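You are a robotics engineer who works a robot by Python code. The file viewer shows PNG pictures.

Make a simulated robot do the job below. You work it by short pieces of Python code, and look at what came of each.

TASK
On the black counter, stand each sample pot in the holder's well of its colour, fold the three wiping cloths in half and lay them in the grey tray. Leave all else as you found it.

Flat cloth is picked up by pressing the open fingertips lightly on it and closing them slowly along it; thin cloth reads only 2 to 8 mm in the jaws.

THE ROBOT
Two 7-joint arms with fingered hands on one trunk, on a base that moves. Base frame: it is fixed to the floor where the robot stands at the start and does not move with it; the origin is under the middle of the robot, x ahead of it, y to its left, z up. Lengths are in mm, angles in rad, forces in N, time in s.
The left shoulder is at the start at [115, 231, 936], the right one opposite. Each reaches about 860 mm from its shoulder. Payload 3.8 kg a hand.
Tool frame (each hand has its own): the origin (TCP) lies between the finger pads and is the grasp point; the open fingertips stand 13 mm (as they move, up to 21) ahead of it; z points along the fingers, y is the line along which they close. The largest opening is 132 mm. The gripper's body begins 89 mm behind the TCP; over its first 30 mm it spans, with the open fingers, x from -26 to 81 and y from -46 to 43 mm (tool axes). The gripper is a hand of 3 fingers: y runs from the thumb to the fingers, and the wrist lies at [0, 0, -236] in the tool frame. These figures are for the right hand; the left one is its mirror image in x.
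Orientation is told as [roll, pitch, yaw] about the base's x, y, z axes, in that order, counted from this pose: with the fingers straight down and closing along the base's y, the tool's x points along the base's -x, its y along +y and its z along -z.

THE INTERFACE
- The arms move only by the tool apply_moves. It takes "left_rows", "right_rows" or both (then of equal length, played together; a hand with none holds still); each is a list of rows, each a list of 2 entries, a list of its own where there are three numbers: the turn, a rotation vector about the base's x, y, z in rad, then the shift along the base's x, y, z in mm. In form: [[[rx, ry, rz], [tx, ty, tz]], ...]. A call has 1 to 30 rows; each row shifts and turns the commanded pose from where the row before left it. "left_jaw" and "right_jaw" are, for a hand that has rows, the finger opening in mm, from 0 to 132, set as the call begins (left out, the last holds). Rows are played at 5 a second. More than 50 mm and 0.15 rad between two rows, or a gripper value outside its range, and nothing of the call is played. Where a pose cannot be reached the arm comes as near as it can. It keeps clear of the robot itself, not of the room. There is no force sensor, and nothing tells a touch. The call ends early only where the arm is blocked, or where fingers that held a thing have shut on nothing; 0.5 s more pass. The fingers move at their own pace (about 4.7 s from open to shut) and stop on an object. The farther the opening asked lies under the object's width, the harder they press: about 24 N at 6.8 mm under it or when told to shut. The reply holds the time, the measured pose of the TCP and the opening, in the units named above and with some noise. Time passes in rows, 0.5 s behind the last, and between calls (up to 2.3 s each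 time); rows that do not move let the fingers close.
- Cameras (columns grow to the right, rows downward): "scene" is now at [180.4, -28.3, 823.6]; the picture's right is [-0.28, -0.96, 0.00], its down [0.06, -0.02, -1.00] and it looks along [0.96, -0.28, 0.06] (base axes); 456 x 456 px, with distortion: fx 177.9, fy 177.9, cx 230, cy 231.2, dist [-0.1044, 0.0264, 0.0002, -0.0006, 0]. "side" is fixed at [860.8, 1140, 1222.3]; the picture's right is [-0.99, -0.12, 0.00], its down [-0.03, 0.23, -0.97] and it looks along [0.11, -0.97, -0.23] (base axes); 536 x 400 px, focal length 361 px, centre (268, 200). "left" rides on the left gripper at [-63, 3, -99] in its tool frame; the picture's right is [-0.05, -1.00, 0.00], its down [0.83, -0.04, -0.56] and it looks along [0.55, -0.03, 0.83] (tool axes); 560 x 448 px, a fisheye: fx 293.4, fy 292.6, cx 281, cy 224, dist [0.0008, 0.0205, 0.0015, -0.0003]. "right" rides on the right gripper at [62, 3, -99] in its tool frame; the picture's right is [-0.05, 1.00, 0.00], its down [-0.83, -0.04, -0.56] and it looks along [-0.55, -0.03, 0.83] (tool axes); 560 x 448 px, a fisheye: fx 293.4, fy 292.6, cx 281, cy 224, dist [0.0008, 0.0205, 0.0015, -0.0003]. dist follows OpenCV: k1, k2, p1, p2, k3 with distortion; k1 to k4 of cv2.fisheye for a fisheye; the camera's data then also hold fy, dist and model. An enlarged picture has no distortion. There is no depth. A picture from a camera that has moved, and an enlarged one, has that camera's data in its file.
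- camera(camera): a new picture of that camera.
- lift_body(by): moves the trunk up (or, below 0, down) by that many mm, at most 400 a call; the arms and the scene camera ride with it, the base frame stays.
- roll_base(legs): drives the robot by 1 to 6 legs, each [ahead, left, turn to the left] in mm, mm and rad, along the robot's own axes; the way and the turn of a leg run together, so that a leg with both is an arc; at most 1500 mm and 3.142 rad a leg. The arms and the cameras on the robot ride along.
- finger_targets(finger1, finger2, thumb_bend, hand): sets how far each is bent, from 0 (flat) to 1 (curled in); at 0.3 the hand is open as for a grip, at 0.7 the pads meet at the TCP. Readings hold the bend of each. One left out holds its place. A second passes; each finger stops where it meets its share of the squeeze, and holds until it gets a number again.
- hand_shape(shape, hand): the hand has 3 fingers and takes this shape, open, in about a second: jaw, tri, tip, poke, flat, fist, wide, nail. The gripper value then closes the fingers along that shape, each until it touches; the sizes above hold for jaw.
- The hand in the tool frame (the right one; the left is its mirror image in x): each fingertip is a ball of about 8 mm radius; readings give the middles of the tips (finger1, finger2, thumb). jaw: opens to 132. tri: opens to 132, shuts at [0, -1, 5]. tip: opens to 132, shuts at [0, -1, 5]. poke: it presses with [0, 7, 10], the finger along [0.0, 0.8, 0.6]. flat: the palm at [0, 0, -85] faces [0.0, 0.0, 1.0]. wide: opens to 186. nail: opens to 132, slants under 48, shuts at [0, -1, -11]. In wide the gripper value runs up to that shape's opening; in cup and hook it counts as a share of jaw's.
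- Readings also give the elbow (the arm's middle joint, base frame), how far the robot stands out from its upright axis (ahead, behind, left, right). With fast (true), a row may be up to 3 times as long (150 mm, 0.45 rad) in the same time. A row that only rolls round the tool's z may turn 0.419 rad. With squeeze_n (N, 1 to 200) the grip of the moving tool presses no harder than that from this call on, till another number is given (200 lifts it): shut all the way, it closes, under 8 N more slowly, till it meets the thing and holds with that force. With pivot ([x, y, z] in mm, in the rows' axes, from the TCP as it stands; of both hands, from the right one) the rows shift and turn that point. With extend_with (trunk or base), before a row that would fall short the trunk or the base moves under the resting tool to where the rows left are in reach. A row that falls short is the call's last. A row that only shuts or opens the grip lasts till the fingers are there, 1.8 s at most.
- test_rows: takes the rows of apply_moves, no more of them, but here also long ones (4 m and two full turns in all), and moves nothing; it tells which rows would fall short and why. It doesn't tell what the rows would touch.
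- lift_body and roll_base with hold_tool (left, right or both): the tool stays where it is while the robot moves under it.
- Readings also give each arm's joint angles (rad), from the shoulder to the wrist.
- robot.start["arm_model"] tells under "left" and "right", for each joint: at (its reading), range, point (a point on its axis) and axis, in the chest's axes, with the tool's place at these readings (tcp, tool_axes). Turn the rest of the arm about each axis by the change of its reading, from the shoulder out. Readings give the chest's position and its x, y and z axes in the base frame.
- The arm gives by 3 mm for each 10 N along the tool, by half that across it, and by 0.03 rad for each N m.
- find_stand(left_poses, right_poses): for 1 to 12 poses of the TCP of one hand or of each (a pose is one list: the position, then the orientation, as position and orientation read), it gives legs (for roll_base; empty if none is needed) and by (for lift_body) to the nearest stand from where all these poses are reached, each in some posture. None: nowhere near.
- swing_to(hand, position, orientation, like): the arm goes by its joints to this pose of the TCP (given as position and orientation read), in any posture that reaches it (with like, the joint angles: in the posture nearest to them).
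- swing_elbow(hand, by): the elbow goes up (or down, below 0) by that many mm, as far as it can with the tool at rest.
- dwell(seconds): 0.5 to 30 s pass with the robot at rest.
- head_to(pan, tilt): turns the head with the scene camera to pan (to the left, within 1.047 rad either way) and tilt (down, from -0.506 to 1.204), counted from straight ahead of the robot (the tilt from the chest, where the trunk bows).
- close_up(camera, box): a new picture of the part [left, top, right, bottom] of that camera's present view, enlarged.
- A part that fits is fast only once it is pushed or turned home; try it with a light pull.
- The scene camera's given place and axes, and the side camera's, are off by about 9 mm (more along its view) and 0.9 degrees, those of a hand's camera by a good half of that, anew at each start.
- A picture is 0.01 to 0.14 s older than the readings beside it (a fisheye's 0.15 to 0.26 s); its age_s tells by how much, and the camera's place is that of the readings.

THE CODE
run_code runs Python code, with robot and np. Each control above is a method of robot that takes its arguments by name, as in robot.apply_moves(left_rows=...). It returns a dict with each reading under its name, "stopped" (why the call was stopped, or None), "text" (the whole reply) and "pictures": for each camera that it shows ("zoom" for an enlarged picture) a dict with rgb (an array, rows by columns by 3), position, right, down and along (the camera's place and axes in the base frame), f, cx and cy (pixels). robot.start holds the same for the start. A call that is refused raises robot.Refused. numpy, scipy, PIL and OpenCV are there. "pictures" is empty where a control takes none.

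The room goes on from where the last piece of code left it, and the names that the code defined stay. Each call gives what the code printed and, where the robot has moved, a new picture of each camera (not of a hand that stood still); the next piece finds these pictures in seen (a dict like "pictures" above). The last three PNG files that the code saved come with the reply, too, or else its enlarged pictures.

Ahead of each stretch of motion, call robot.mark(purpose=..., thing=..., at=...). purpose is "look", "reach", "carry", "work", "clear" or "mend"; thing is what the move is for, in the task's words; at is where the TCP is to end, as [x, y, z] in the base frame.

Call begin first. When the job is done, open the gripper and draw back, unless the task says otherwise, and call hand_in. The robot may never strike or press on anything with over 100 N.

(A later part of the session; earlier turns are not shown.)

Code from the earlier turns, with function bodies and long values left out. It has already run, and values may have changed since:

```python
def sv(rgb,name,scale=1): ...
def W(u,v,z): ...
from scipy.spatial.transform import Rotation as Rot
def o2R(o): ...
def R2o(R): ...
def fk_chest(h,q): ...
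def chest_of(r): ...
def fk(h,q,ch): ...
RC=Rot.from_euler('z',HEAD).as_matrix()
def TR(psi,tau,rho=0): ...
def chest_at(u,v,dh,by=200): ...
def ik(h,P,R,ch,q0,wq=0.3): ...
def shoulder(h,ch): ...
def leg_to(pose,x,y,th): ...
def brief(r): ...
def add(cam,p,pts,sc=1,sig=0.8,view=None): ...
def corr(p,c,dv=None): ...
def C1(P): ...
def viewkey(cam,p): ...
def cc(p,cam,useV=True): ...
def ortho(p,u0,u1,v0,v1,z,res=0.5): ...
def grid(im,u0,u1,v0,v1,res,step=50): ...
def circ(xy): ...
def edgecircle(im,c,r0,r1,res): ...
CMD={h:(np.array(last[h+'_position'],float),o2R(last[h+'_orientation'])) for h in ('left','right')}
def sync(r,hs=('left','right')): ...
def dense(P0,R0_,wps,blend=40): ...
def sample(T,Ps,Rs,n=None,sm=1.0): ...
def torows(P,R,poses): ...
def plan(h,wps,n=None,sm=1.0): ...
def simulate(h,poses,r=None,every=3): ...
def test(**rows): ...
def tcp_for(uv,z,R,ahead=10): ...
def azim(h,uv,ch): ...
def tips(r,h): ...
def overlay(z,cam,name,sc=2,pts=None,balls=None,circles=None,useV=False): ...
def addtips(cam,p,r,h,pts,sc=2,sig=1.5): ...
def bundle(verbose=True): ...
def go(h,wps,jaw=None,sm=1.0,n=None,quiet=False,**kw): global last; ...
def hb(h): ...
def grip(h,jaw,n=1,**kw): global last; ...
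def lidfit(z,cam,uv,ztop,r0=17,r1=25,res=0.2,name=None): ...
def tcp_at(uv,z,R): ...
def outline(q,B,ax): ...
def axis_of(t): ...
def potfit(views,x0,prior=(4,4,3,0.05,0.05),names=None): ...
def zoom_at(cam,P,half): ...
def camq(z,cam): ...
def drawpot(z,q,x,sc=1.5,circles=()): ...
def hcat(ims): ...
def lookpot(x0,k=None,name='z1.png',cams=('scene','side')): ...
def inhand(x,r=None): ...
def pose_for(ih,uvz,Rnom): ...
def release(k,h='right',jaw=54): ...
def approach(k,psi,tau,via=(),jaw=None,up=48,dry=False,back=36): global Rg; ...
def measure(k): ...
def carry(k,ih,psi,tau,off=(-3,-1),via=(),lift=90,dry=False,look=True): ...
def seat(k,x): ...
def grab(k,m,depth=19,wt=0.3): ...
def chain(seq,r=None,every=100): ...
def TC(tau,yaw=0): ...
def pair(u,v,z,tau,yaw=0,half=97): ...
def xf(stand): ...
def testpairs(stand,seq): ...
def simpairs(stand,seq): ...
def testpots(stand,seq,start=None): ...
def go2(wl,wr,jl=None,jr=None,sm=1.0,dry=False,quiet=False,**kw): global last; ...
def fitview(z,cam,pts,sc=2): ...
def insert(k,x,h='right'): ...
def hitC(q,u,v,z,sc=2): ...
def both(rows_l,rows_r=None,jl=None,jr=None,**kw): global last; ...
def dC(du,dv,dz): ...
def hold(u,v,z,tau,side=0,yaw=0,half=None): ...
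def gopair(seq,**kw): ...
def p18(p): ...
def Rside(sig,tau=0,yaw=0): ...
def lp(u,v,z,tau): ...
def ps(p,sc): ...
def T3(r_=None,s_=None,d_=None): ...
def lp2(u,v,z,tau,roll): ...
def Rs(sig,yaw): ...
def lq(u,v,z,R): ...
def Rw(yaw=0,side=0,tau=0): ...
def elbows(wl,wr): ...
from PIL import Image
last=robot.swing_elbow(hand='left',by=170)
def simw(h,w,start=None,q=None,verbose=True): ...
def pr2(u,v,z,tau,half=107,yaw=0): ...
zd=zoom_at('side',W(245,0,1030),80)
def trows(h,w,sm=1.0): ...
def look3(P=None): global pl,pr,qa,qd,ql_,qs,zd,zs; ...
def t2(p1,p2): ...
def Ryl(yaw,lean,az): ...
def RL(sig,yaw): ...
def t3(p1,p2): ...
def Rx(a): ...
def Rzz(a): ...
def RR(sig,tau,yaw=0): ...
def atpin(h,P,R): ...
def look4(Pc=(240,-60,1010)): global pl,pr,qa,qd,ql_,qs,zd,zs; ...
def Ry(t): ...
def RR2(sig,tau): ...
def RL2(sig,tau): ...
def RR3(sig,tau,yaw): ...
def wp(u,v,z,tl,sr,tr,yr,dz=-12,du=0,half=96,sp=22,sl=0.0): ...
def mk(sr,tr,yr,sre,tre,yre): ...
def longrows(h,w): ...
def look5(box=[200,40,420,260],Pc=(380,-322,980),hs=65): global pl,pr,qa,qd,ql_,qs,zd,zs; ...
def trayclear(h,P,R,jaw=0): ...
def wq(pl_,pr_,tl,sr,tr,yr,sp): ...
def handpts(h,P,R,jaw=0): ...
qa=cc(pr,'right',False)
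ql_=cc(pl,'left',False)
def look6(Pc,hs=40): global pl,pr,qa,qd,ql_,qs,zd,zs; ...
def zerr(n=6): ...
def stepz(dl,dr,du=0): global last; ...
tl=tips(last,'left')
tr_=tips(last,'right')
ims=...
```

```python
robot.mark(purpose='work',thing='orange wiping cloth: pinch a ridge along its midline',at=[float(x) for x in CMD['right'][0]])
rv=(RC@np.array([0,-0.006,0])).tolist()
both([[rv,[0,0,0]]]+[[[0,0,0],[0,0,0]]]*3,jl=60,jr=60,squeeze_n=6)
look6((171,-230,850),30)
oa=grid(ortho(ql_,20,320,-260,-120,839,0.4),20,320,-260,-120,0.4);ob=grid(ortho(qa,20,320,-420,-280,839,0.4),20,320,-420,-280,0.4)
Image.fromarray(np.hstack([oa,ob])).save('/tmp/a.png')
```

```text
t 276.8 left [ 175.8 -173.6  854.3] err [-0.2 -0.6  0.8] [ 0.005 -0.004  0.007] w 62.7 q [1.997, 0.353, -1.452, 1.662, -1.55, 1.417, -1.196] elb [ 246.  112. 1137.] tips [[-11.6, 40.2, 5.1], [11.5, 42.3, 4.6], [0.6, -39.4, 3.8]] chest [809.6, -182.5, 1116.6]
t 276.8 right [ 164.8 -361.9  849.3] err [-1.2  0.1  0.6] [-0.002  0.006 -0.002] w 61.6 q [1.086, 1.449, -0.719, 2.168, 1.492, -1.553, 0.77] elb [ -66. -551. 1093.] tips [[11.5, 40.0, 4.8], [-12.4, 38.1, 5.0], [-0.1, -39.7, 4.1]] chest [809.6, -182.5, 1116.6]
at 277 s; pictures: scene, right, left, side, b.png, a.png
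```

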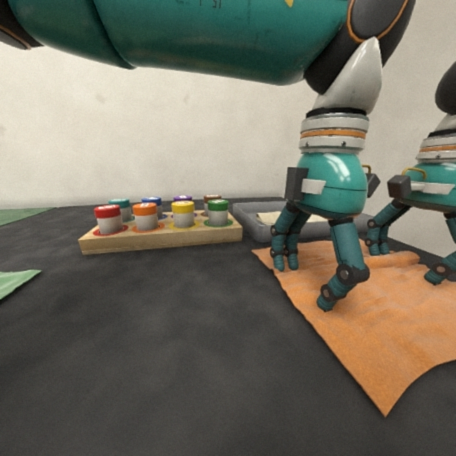

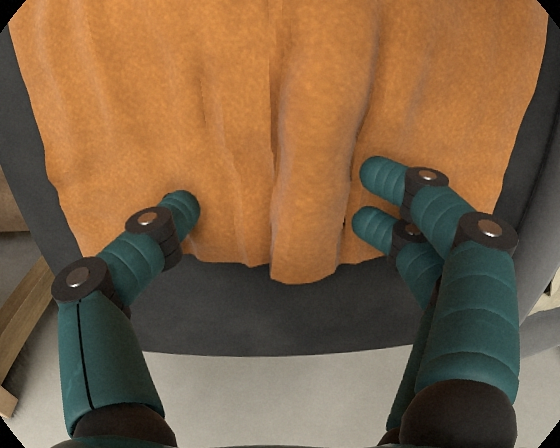

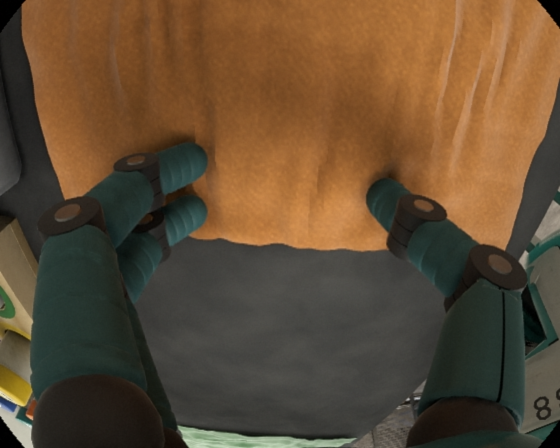

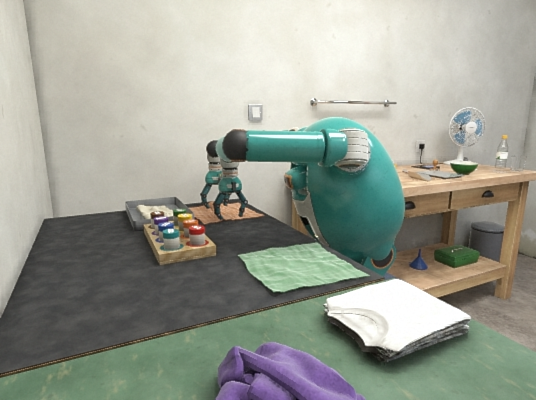

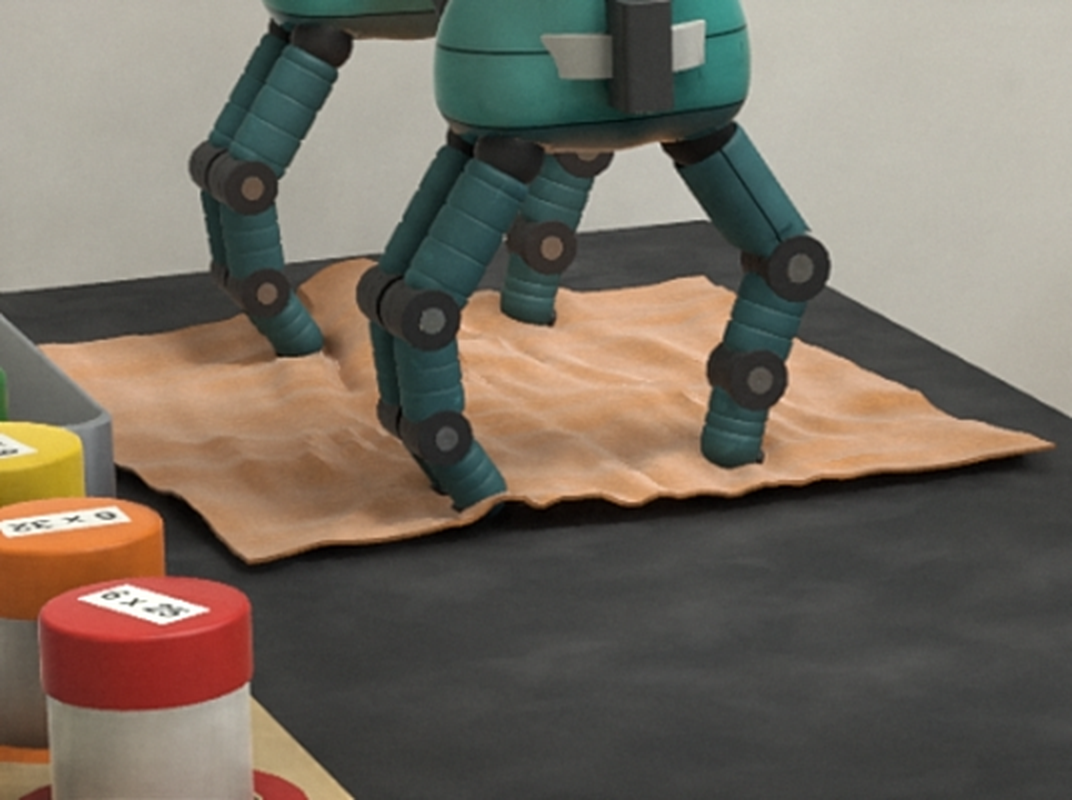

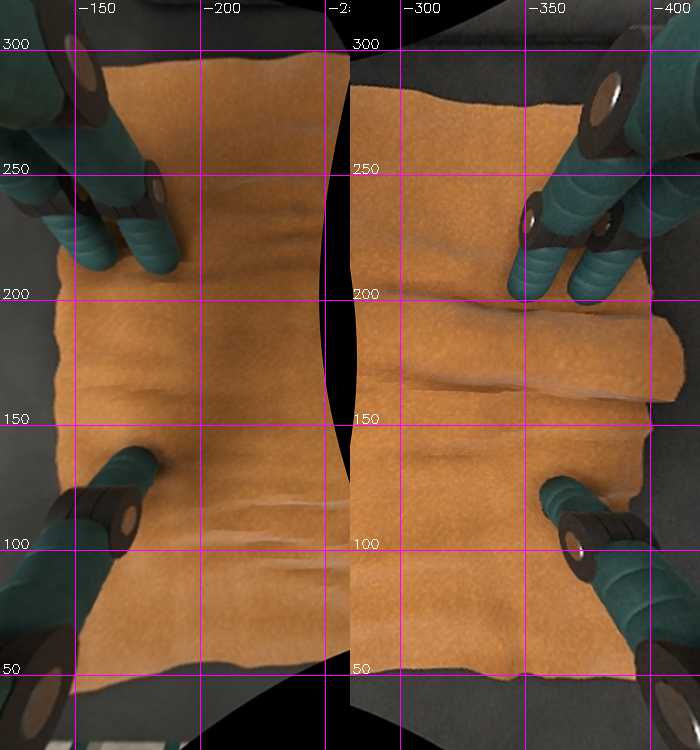

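```python
Z1=[[0,0,0],[0,0,0]]
both([[[0,0,0],[0,0,-0.8]]]+[Z1]*3,[Z1]*4,jl=32,jr=32,squeeze_n=7.5)
def look7(uc=171,vl=(-260,-120),vr=(-420,-280),vc=-230):
    look6((uc,vc,850),30)
    oa=grid(ortho(ql_,20,320,*vl,839,0.4),20,320,*vl,0.4);ob=grid(ortho(qa,20,320,*vr,839,0.4),20,320,*vr,0.4)
    Image.fromarray(np.hstack([oa,ob])).save('/tmp/a.png')
look7()
```

```text
time_s: 279.8
left_position: [1176.9, -151.7, 855.4]
left_orientation: [0.014, 0.005, -0.967]
left_gripper_width: 31.2
left_shape: jaw
left_bend: [0.6, 0.6, 0.6]
left_fingertips: [[-11.8, 24.7, 5.2], [11.8, 23.5, 5.9], [-0.2, -25.3, 4.5]]
left_joint angles: [2.0, 0.353, -1.452, 1.662, -1.55, 1.421, -1.197]
left_elbow: [1079.0, 123.8, 1138.1]
right_position: [1270.8, -315.6, 849.4]
right_orientation: [-0.002, -0.004, -0.974]
right_gripper_width: 25.1
right_shape: jaw
right_bend: [0.63, 0.64, 0.63]
right_fingertips: [[12.7, 19.7, 5.0], [-11.7, 18.5, 3.5], [0.0, -19.7, 3.3]]
right_joint angles: [1.087, 1.449, -0.719, 2.168, 1.494, -1.555, 0.771]
right_elbow: [1181.9, -600.1, 1092.9]
left joints allow a turn about the tool's z of: [1.745, -4.189]
right joints allow a turn about the tool's z of: [2.269, -3.665]
trunk travel left (down, up): [-415.0, 67.0]
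robot x, y, heading: [782.5, -195.9, 0.395]
stands out: [470.0, 280.0, 300.0, 590.0]
chest position: [809.7, -182.5, 1116.5]
chest axes: [[0.8593, 0.3525, -0.3705], [-0.3795, 0.9252, -0.0001], [0.3428, 0.1407, 0.9288]]
head pan, tilt: [-0.051, 0.349]
stopped in row 4 (left hand): the held thing left the tool; the commanded pose is now the measured one
t 279.8 left [ 176.6 -173.5  855.4] err [ 0.6 -0.5  2.7] [ 0.005 -0.008  0.005] w 31.2 q [2.0, 0.353, -1.452, 1.662, -1.55, 1.421, -1.197] elb [ 246.  110. 1138.] tips [[-11.8, 24.7, 5.2], [11.8, 23.5, 5.9], [-0.2, -25.3, 4.5]] chest [809.7, -182.5, 1116.5]
t 279.8 right [ 164.8 -362.   849.4] err [-1.2 -0.   0.7] [-0.004  0.008 -0.002] w 25.1 q [1.087, 1.449, -0.719, 2.168, 1.494, -1.555, 0.771] elb [ -66. -551. 1093.] tips [[12.7, 19.7, 5.0], [-11.7, 18.5, 3.5], [0.0, -19.7, 3.3]] chest [809.7, -182.5, 1116.5]
at 280 s; pictures: scene, right, left, side, b.png, a.png
```

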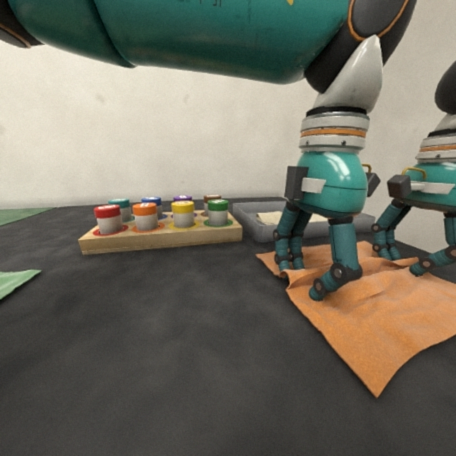

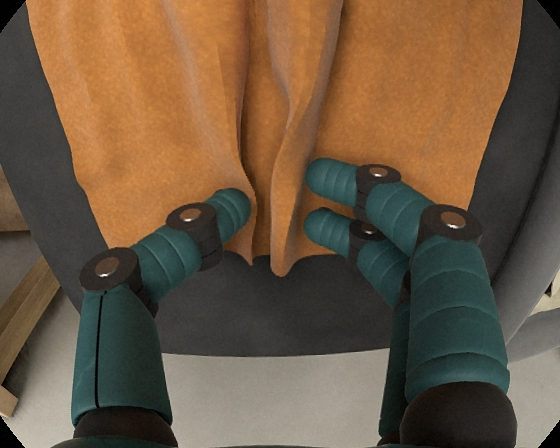

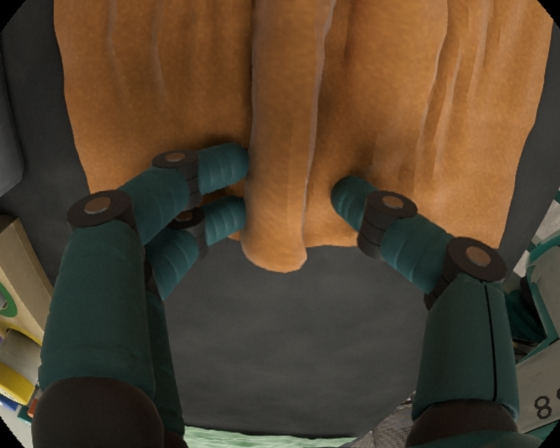

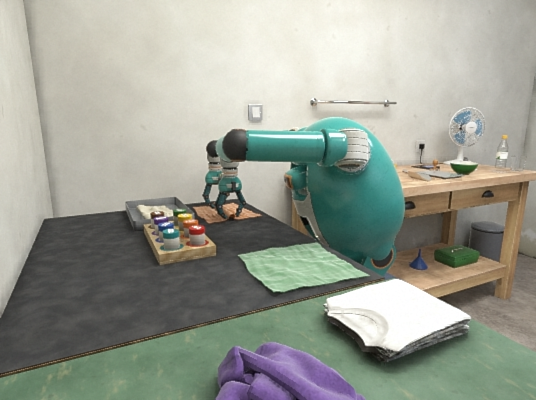

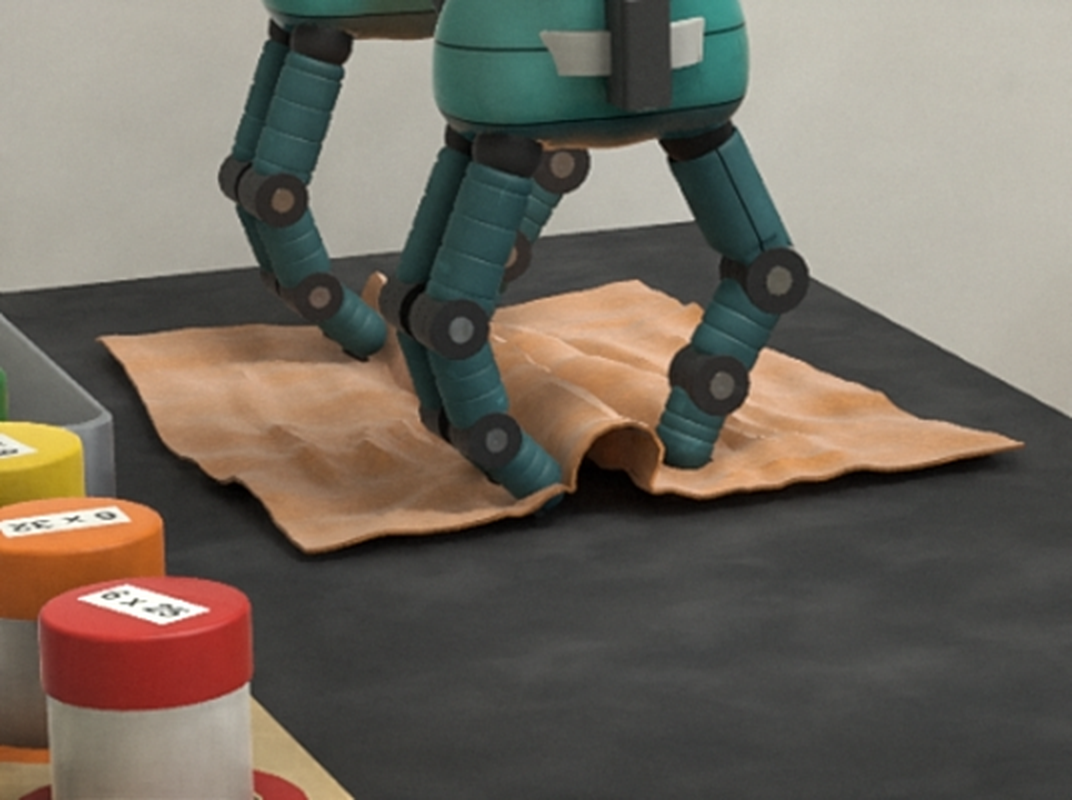

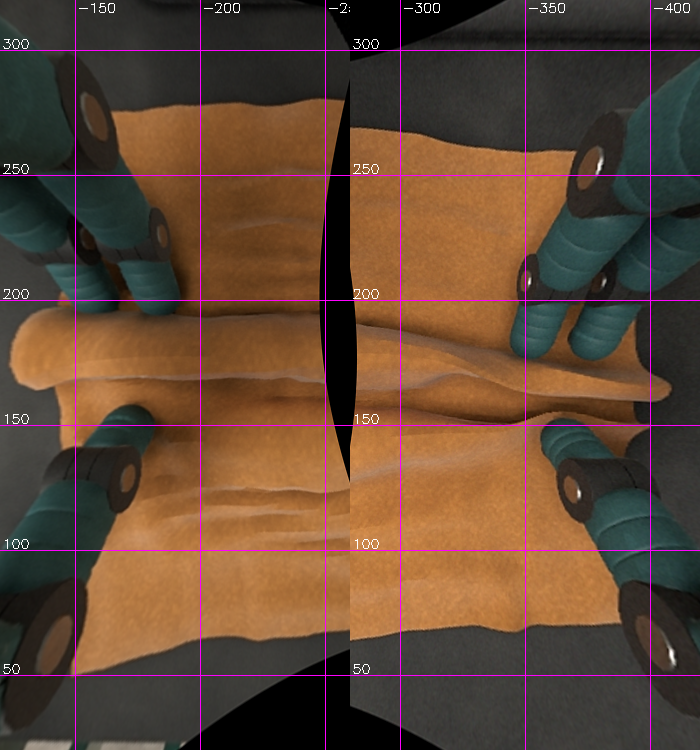

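```python
sync(last,['left'])
print(C1(CMD['left'][0]))
robot.mark(purpose='mend',thing='orange wiping cloth: set the slipped left thumb back',at=[float(x) for x in W(167.5,-173.5,853.5)])
Rl=TC(0.035,0.016)
rows=torows(*CMD['left'],[(W(173,-173.5,858.5),TC(0.03,0.016)),(W(168.5,-173.5,859),Rl),(W(167.5,-173.5,859),Rl),(W(167.5,-173.5,857),Rl),(W(167.5,-173.5,853.3),Rl)])
last=robot.apply_moves(left_rows=rows,left_jaw=49);CMD['left']=(W(167.5,-173.5,853.3),Rl);print(last['stopped']);hb('left');hb('right')
look7()
```

```text
[ 176.6 -173.5  855.4]
None
t 281.0 left [ 166.7 -173.8  854.4] err [-0.8 -0.3  1.1] [-0.     0.005  0.003] w 49.0 q [2.005, 0.344, -1.457, 1.696, -1.569, 1.415, -1.154] elb [ 245.  108. 1139.] tips [[-11.9, 32.2, 4.8], [11.7, 32.0, 4.6], [0.1, -32.5, 3.9]] chest [809.3, -182.6, 1116.7]
t 281.0 right [ 164.7 -362.   849.8] err [-1.3  0.   1.1] [-0.004  0.006 -0.002] w 23.9 q [1.087, 1.449, -0.719, 2.168, 1.492, -1.555, 0.771] elb [ -66. -550. 1094.] tips [[12.7, 19.7, 5.0], [-12.1, 18.8, 5.5], [-0.1, -20.8, 3.6]] chest [809.3, -182.6, 1116.7]
at 281 s; pictures: scene, left, side, b.png, a.png
```

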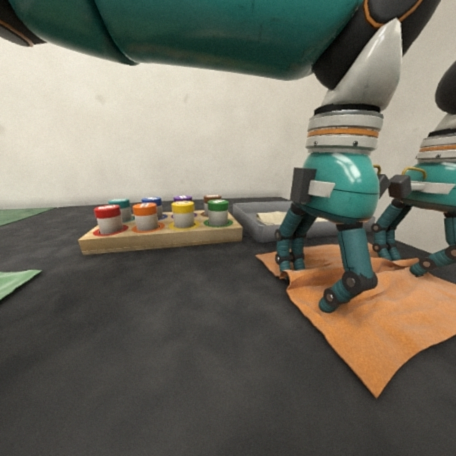

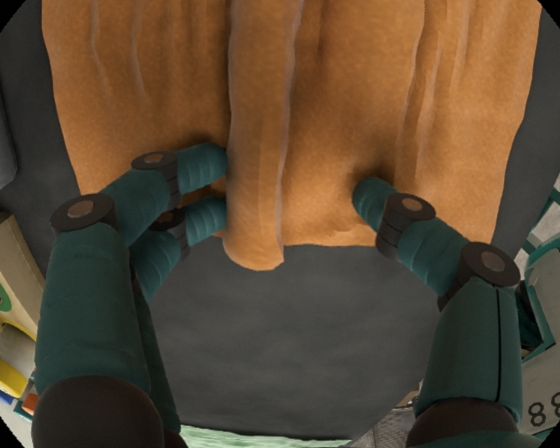

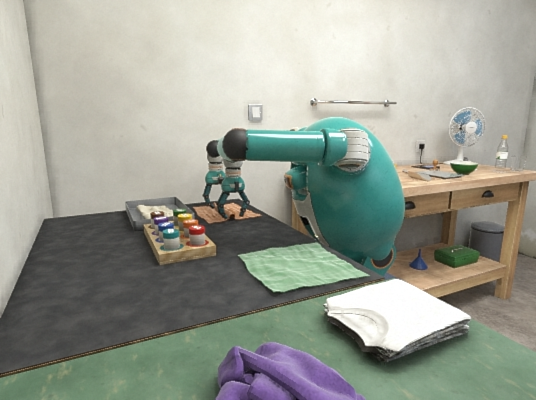

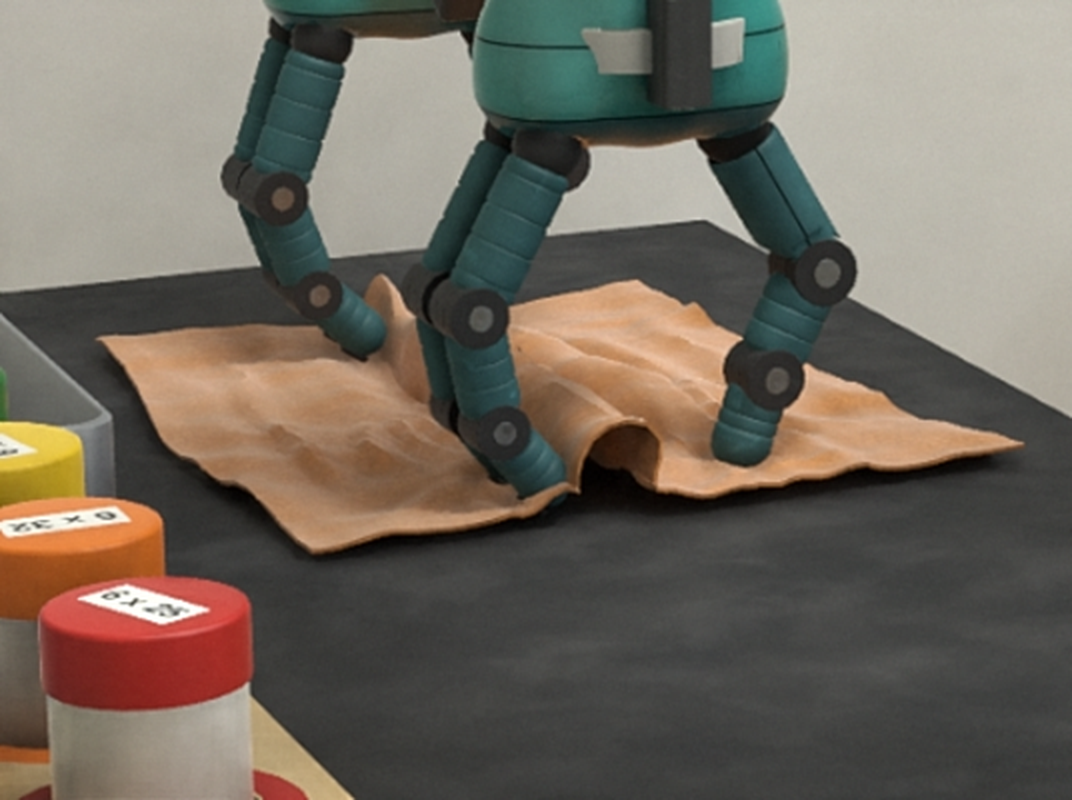

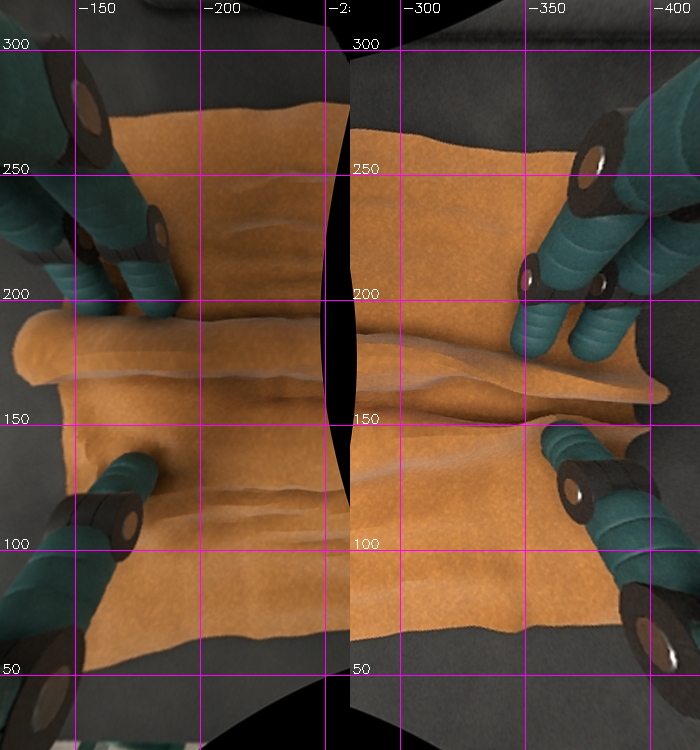

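```python
robot.mark(purpose='work',thing='orange wiping cloth: pinch the ridge',at=[float(x) for x in W(174,-173.5,854)])
rl=[[[0,0,0],dC(0.8,0,0).tolist()]]*8+[Z1]*2
r=both(rl,[Z1]*10,jl=0,jr=0,squeeze_n=7.5)
if last['stopped']: sync(last)
look7()
sv(np.hstack([zoom_at('left',CMD['left'][0],100)['rgb'],zoom_at('right',CMD['right'][0],100)['rgb']]),'/tmp/c.png',1.3)
```

```text
t 285.7 left [ 171.2 -174.4  854.5] err [-2.7 -0.9  1.2] [0.002 0.01  0.002] w 10.3 q [2.002, 0.346, -1.456, 1.677, -1.562, 1.417, -1.176] elb [ 245.  109. 1139.] tips [[-11.9, -2.9, 3.3], [12.3, 3.9, 3.2], [0.0, -19.4, 3.1]] chest [808.8, -182.5, 1116.7]
t 285.7 right [ 164.8 -362.   849.9] err [-1.2 -0.   1.2] [-0.004  0.006 -0.002] w 5.7 q [1.087, 1.449, -0.719, 2.168, 1.492, -1.555, 0.771] elb [ -66. -551. 1093.] tips [[11.9, 8.1, 3.5], [-11.6, 8.7, 4.2], [0.8, -7.4, 2.3]] chest [808.8, -182.5, 1116.7]
at 286 s; pictures: scene, right, left, side, b.png, a.png, c.png
```

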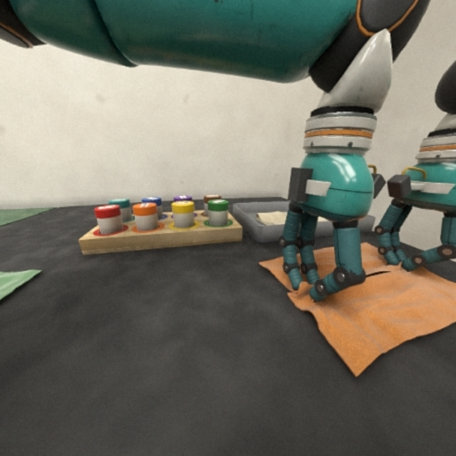

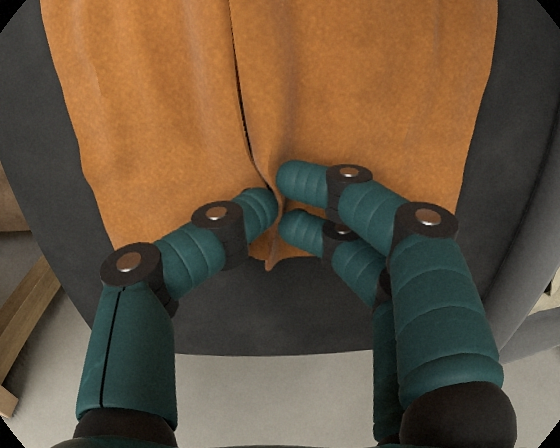

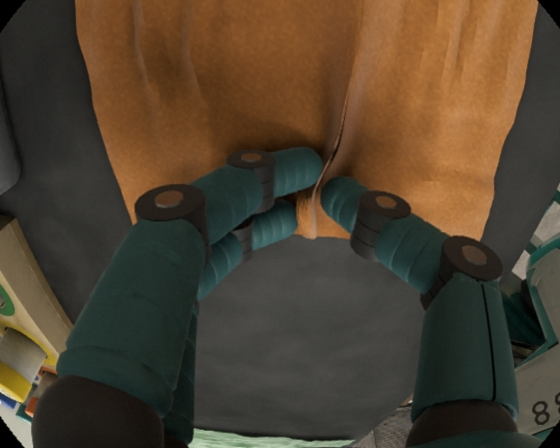

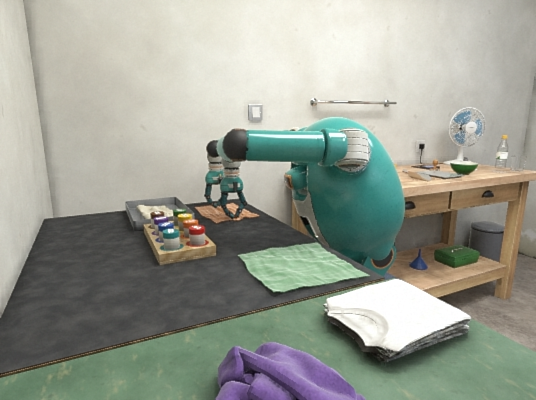

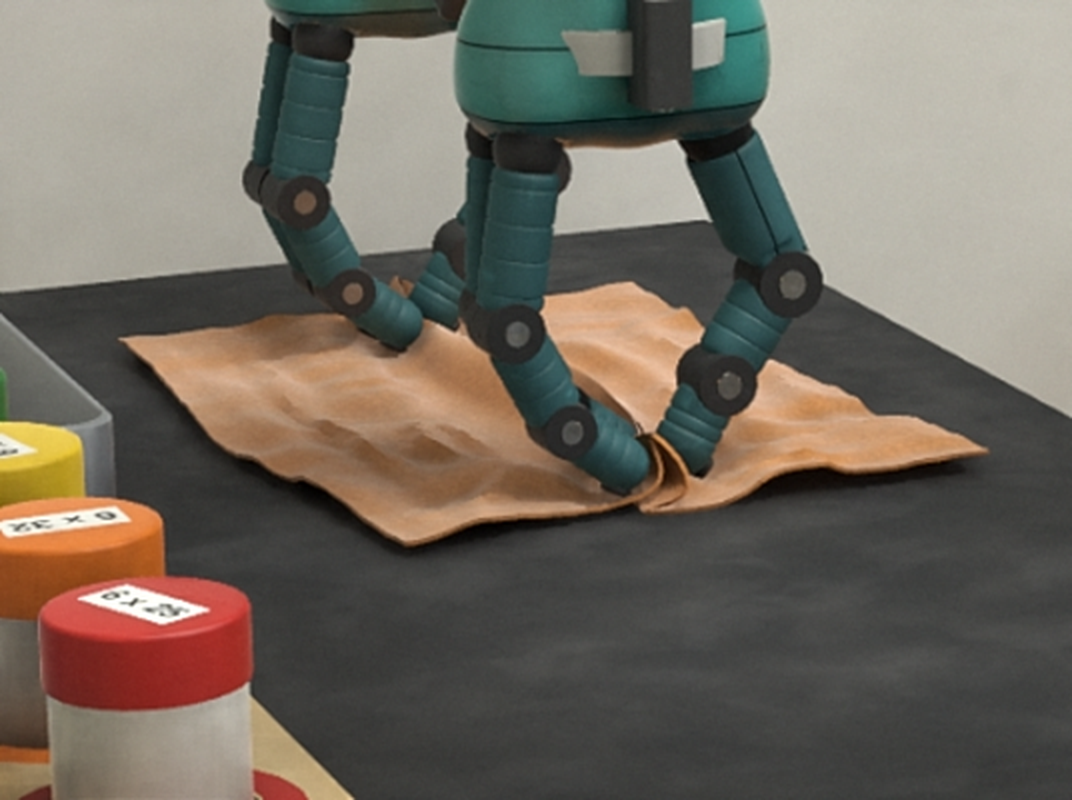

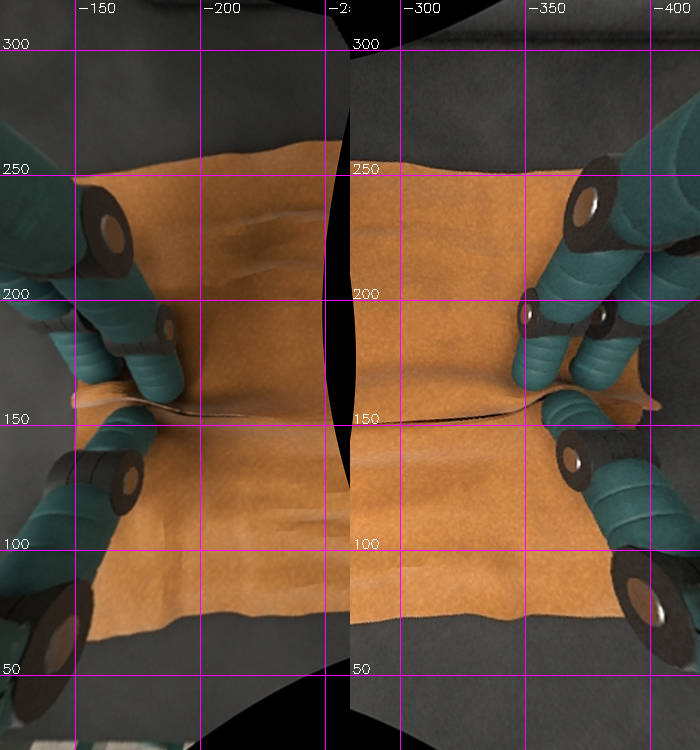

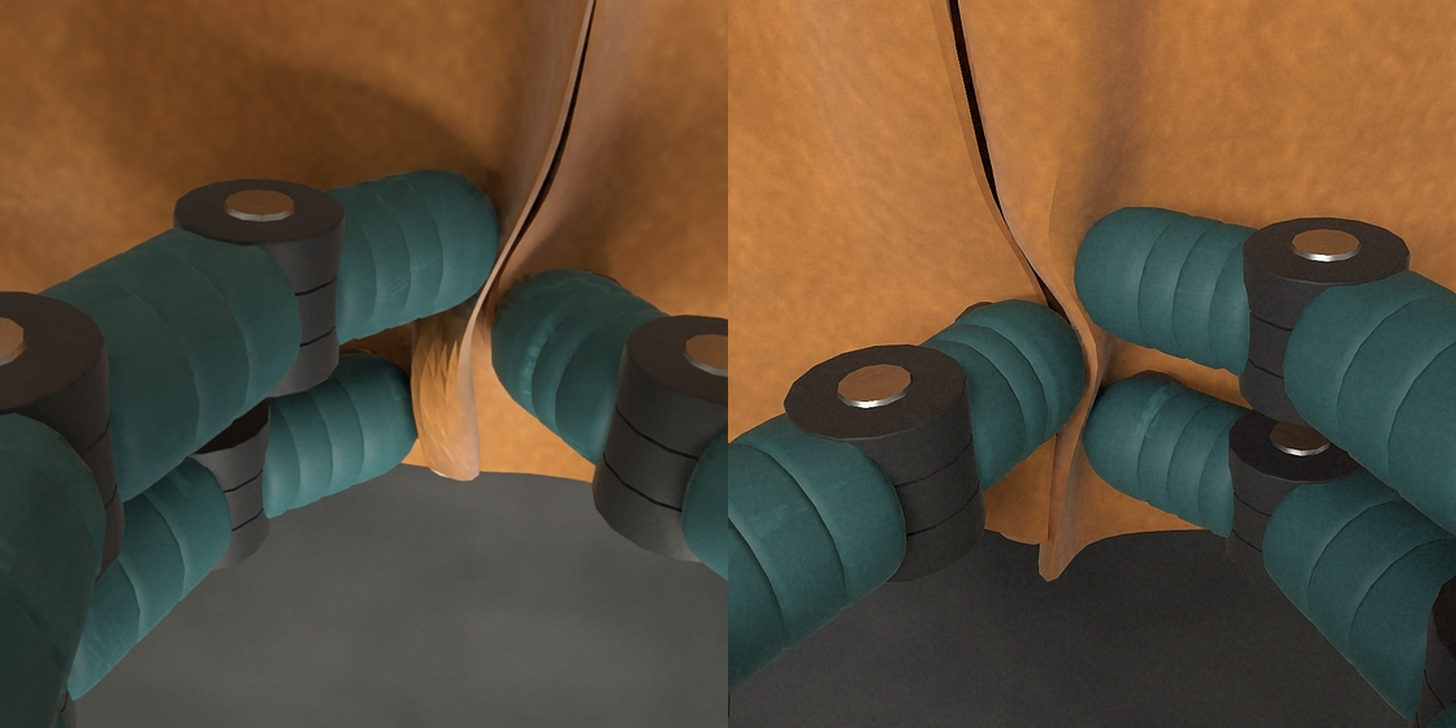

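```python
robot.mark(purpose='work',thing='orange wiping cloth: lift by its midline so that it folds in half',at=[float(x) for x in W(170,-267,885)])
rows=[[[0,0,0],[0,0,d]] for d in (2,4,7,9,8)]
r=both(rows)
if last['stopped']: sync(last)
look6((171,-230,865),30)
sv(np.hstack([zoom_at('left',CMD['left'][0],100)['rgb'],zoom_at('right',CMD['right'][0],100)['rgb']]),'/tmp/c.png',1.3)
```

```text
t 287.3 left [ 173.2 -174.3  882.3] err [-0.7 -0.8 -1. ] [0.002 0.004 0.005] w 5.7 q [2.042, 0.367, -1.417, 1.686, -1.522, 1.454, -1.176] elb [ 246.  111. 1155.] tips [[-11.9, -2.9, 3.3], [11.7, 0.7, 2.8], [-0.2, -16.6, 1.9]] chest [809.6, -182.6, 1116.7]
t 287.3 right [ 164.5 -362.   878.9] err [-1.5  0.   0.2] [-0.004  0.006 -0.004] w 3.0 q [1.133, 1.473, -0.681, 2.175, 1.564, -1.604, 0.773] elb [ -66. -551. 1106.] tips [[12.5, 6.6, 4.6], [-12.1, 5.6, 3.7], [-0.9, -7.2, 1.9]] chest [809.6, -182.6, 1116.7]
at 288 s; pictures: scene, right, left, side, b.png, c.png
```

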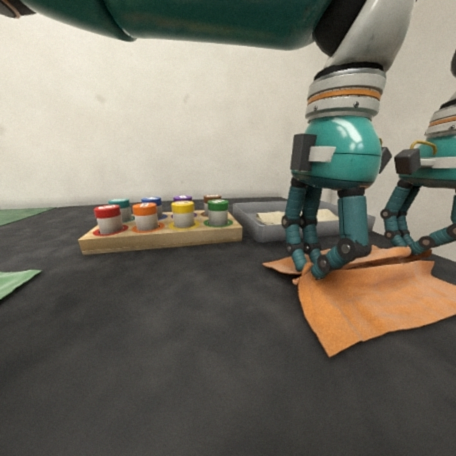

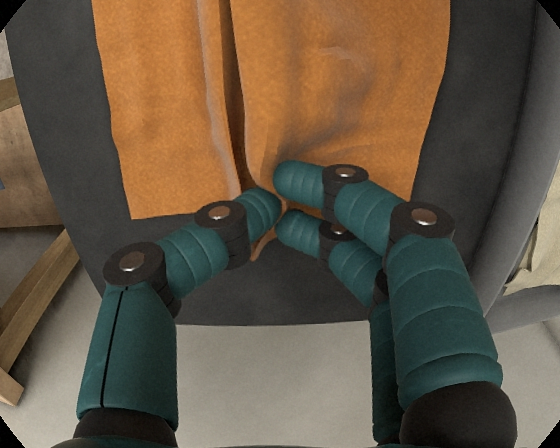

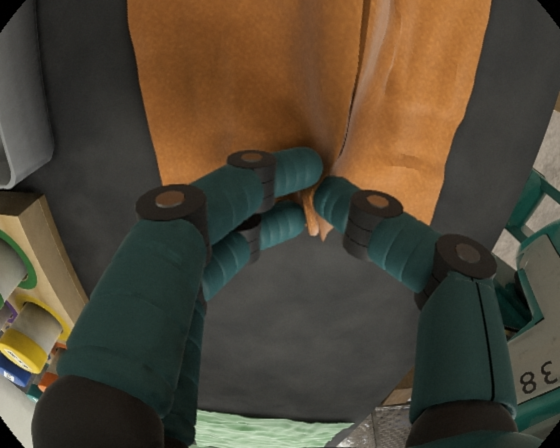

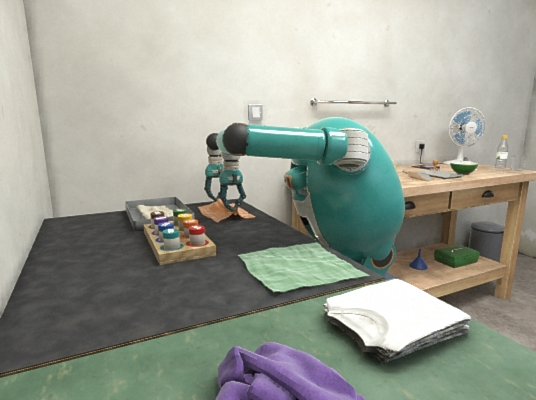

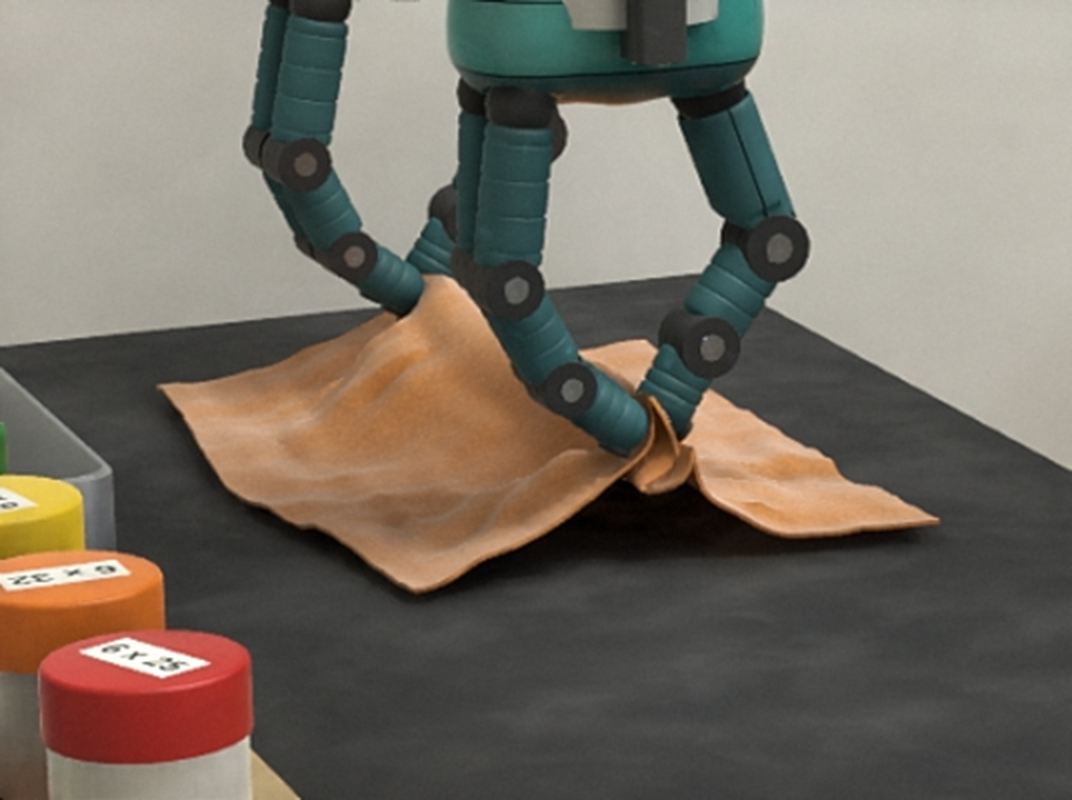

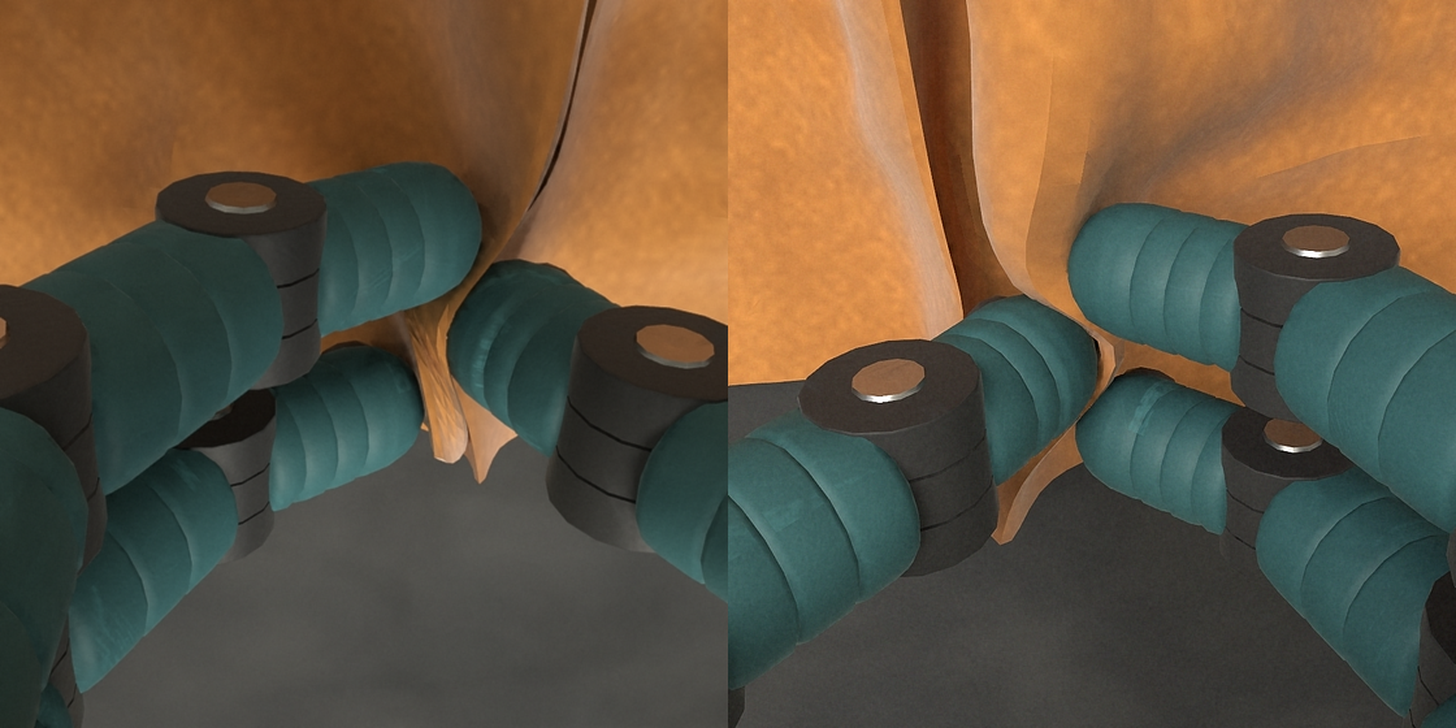

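```python
robot.mark(purpose='mend',thing='orange wiping cloth: set it down to smooth the double ridge',at=[float(x) for x in W(169,-362,852)])
wl=[(W(186,-173.5,857.5),TC(0.02,0.016),8)];wr=[(W(170,-362,852.5),TC(0.006,0.016),8)]
r=go2(wl,wr,quiet=True)
r=both([[[0,0,0],dC(-2.5,0,0.3).tolist()]]*6,[[[0,0,0],dC(-1.2,0,0.3).tolist()]]*6,jl=56,jr=56)
if last['stopped']: sync(last)
look7()
```

```text
t 290.8 left [ 170.4 -174.6  858.9] err [-0.6 -1.1 -0.4] [-0.003 -0.001  0.005] w 55.5 q [2.002, 0.353, -1.443, 1.686, -1.559, 1.422, -1.171] elb [ 247.  110. 1140.] tips [[-12.7, 36.1, 4.8], [11.6, 35.3, 5.7], [-0.8, -37.3, 3.7]] chest [809.4, -182.7, 1116.9]
t 290.8 right [ 161.6 -362.8  854.6] err [-1.2 -0.8  0.3] [-0.002  0.006 -0.002] w 56.2 q [1.082, 1.463, -0.703, 2.18, 1.506, -1.56, 0.771] elb [ -69. -552. 1097.] tips [[11.8, 36.3, 5.5], [-12.5, 36.5, 4.9], [-0.4, -37.0, 4.1]] chest [809.4, -182.7, 1116.9]
at 291 s; pictures: scene, right, left, side, b.png, a.png
```

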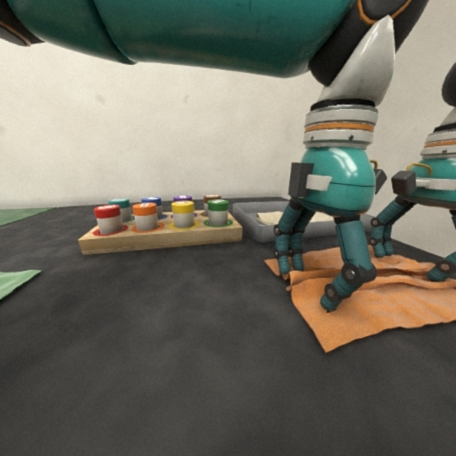

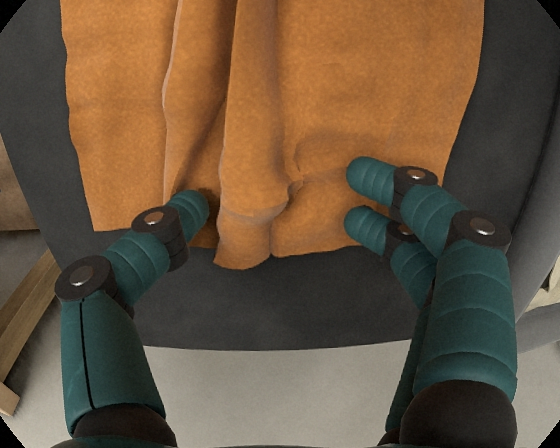

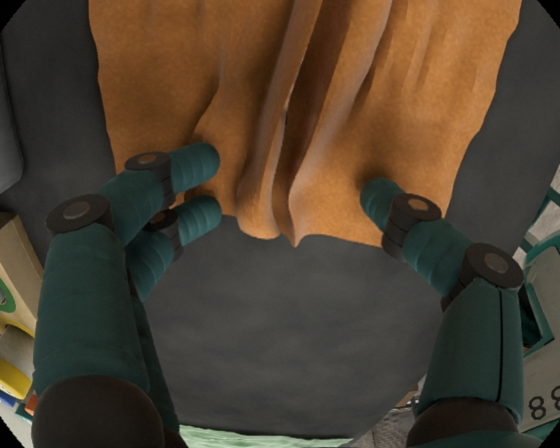

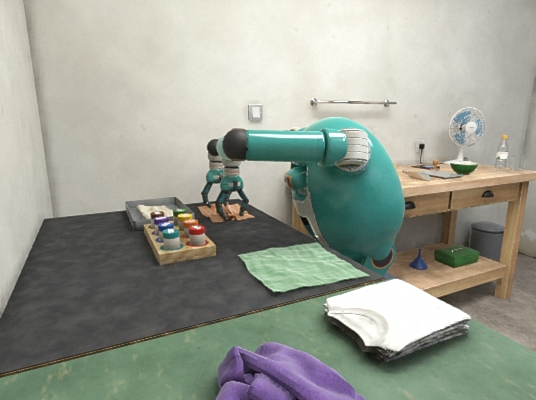

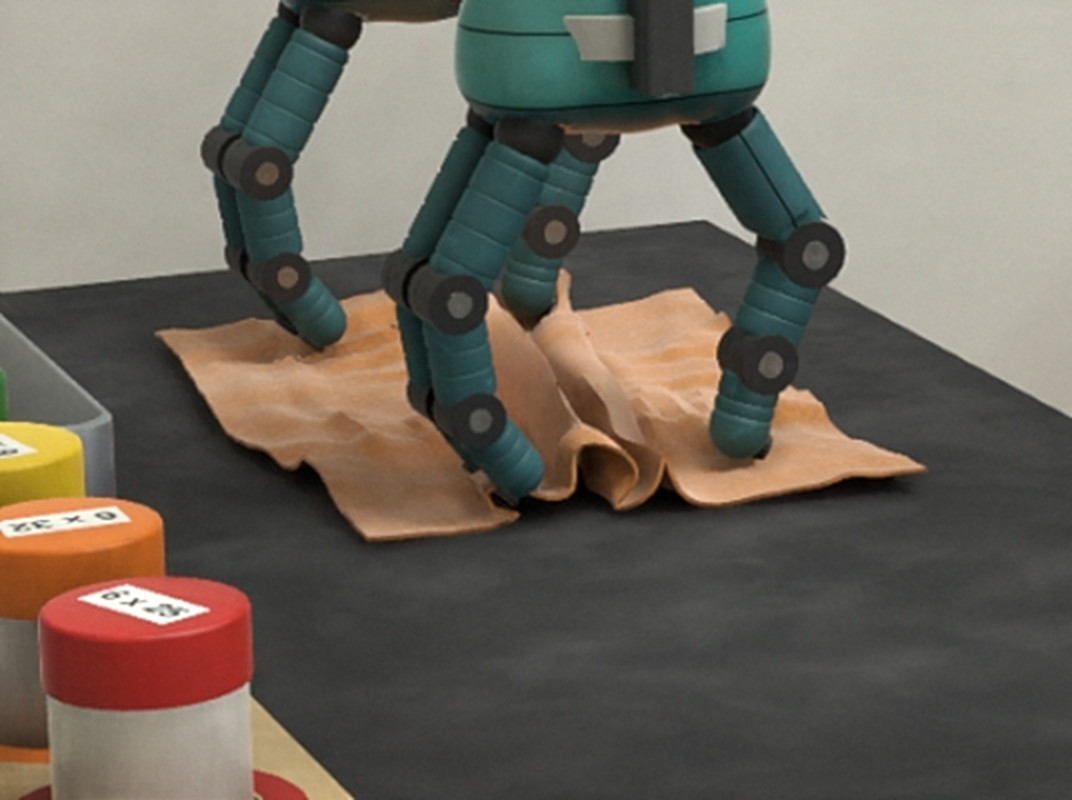

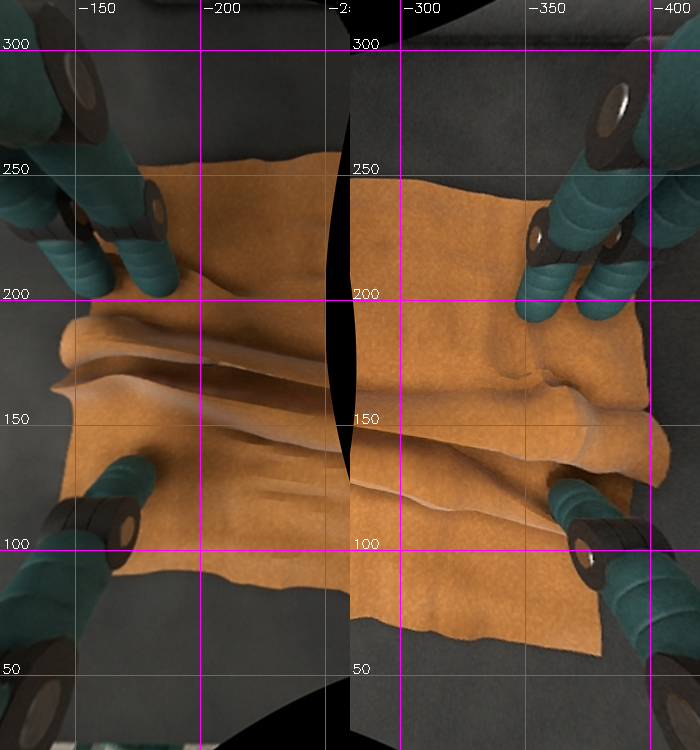

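```python
robot.mark(purpose='mend',thing='orange wiping cloth: smooth it flat',at=[float(x) for x in W(150,-359,849)])
Rl=TC(0.02,0.016);Rr=TC(0.008,0.016)
def play(pl_,pr_,jl=None,jr=None,**kw):
    global last
    a=dict(left_rows=torows(*CMD['left'],pl_),right_rows=torows(*CMD['right'],pr_))
    if jl is not None: a['left_jaw']=jl
    if jr is not None: a['right_jaw']=jr
    last=robot.apply_moves(**a,**kw);CMD['left']=pl_[-1];CMD['right']=pr_[-1]
    if last['stopped']: print(last['stopped']);sync(last)
    hb('left');hb('right')
PL=[(W(u,-176,z),Rl) for u,z in ((172,859),(173,859),(174,859),(174,859),(174,859),(174,858),(174,856.5),(174,855),(174,853.3))]
PR=[(W(u,v,z),Rr) for u,v,z in ((165,-362,864),(163,-361,876),(152,-360,879),(141,-359,877),(137,-358,869),(137,-358,860),(137,-358,854),(137,-358,850.5),(137,-358,848.3))]
play(PL,PR,jl=48,jr=78,squeeze_n=20)
look7()
```

```text
t 292.9 left [ 174.3 -176.4  854.7] err [ 0.3 -0.4  1.4] [-0.005 -0.004  0.005] w 48.6 q [1.997, 0.346, -1.449, 1.67, -1.569, 1.417, -1.182] elb [ 246.  110. 1137.] tips [[-12.4, 33.3, 5.0], [12.2, 31.7, 4.9], [0.4, -33.1, 3.5]] chest [809.0, -182.4, 1117.1]
t 292.9 right [ 136.5 -358.1  849.7] err [-0.5 -0.1  1.4] [-0.003  0.008 -0.002] w 76.8 q [1.023, 1.517, -0.686, 2.269, 1.504, -1.515, 0.813] elb [ -86. -556. 1105.] tips [[11.9, 46.5, 5.4], [-12.5, 46.7, 4.9], [0.1, -47.6, 4.1]] chest [809.0, -182.4, 1117.1]
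at 293 s; pictures: scene, right, left, side, b.png, a.png
```

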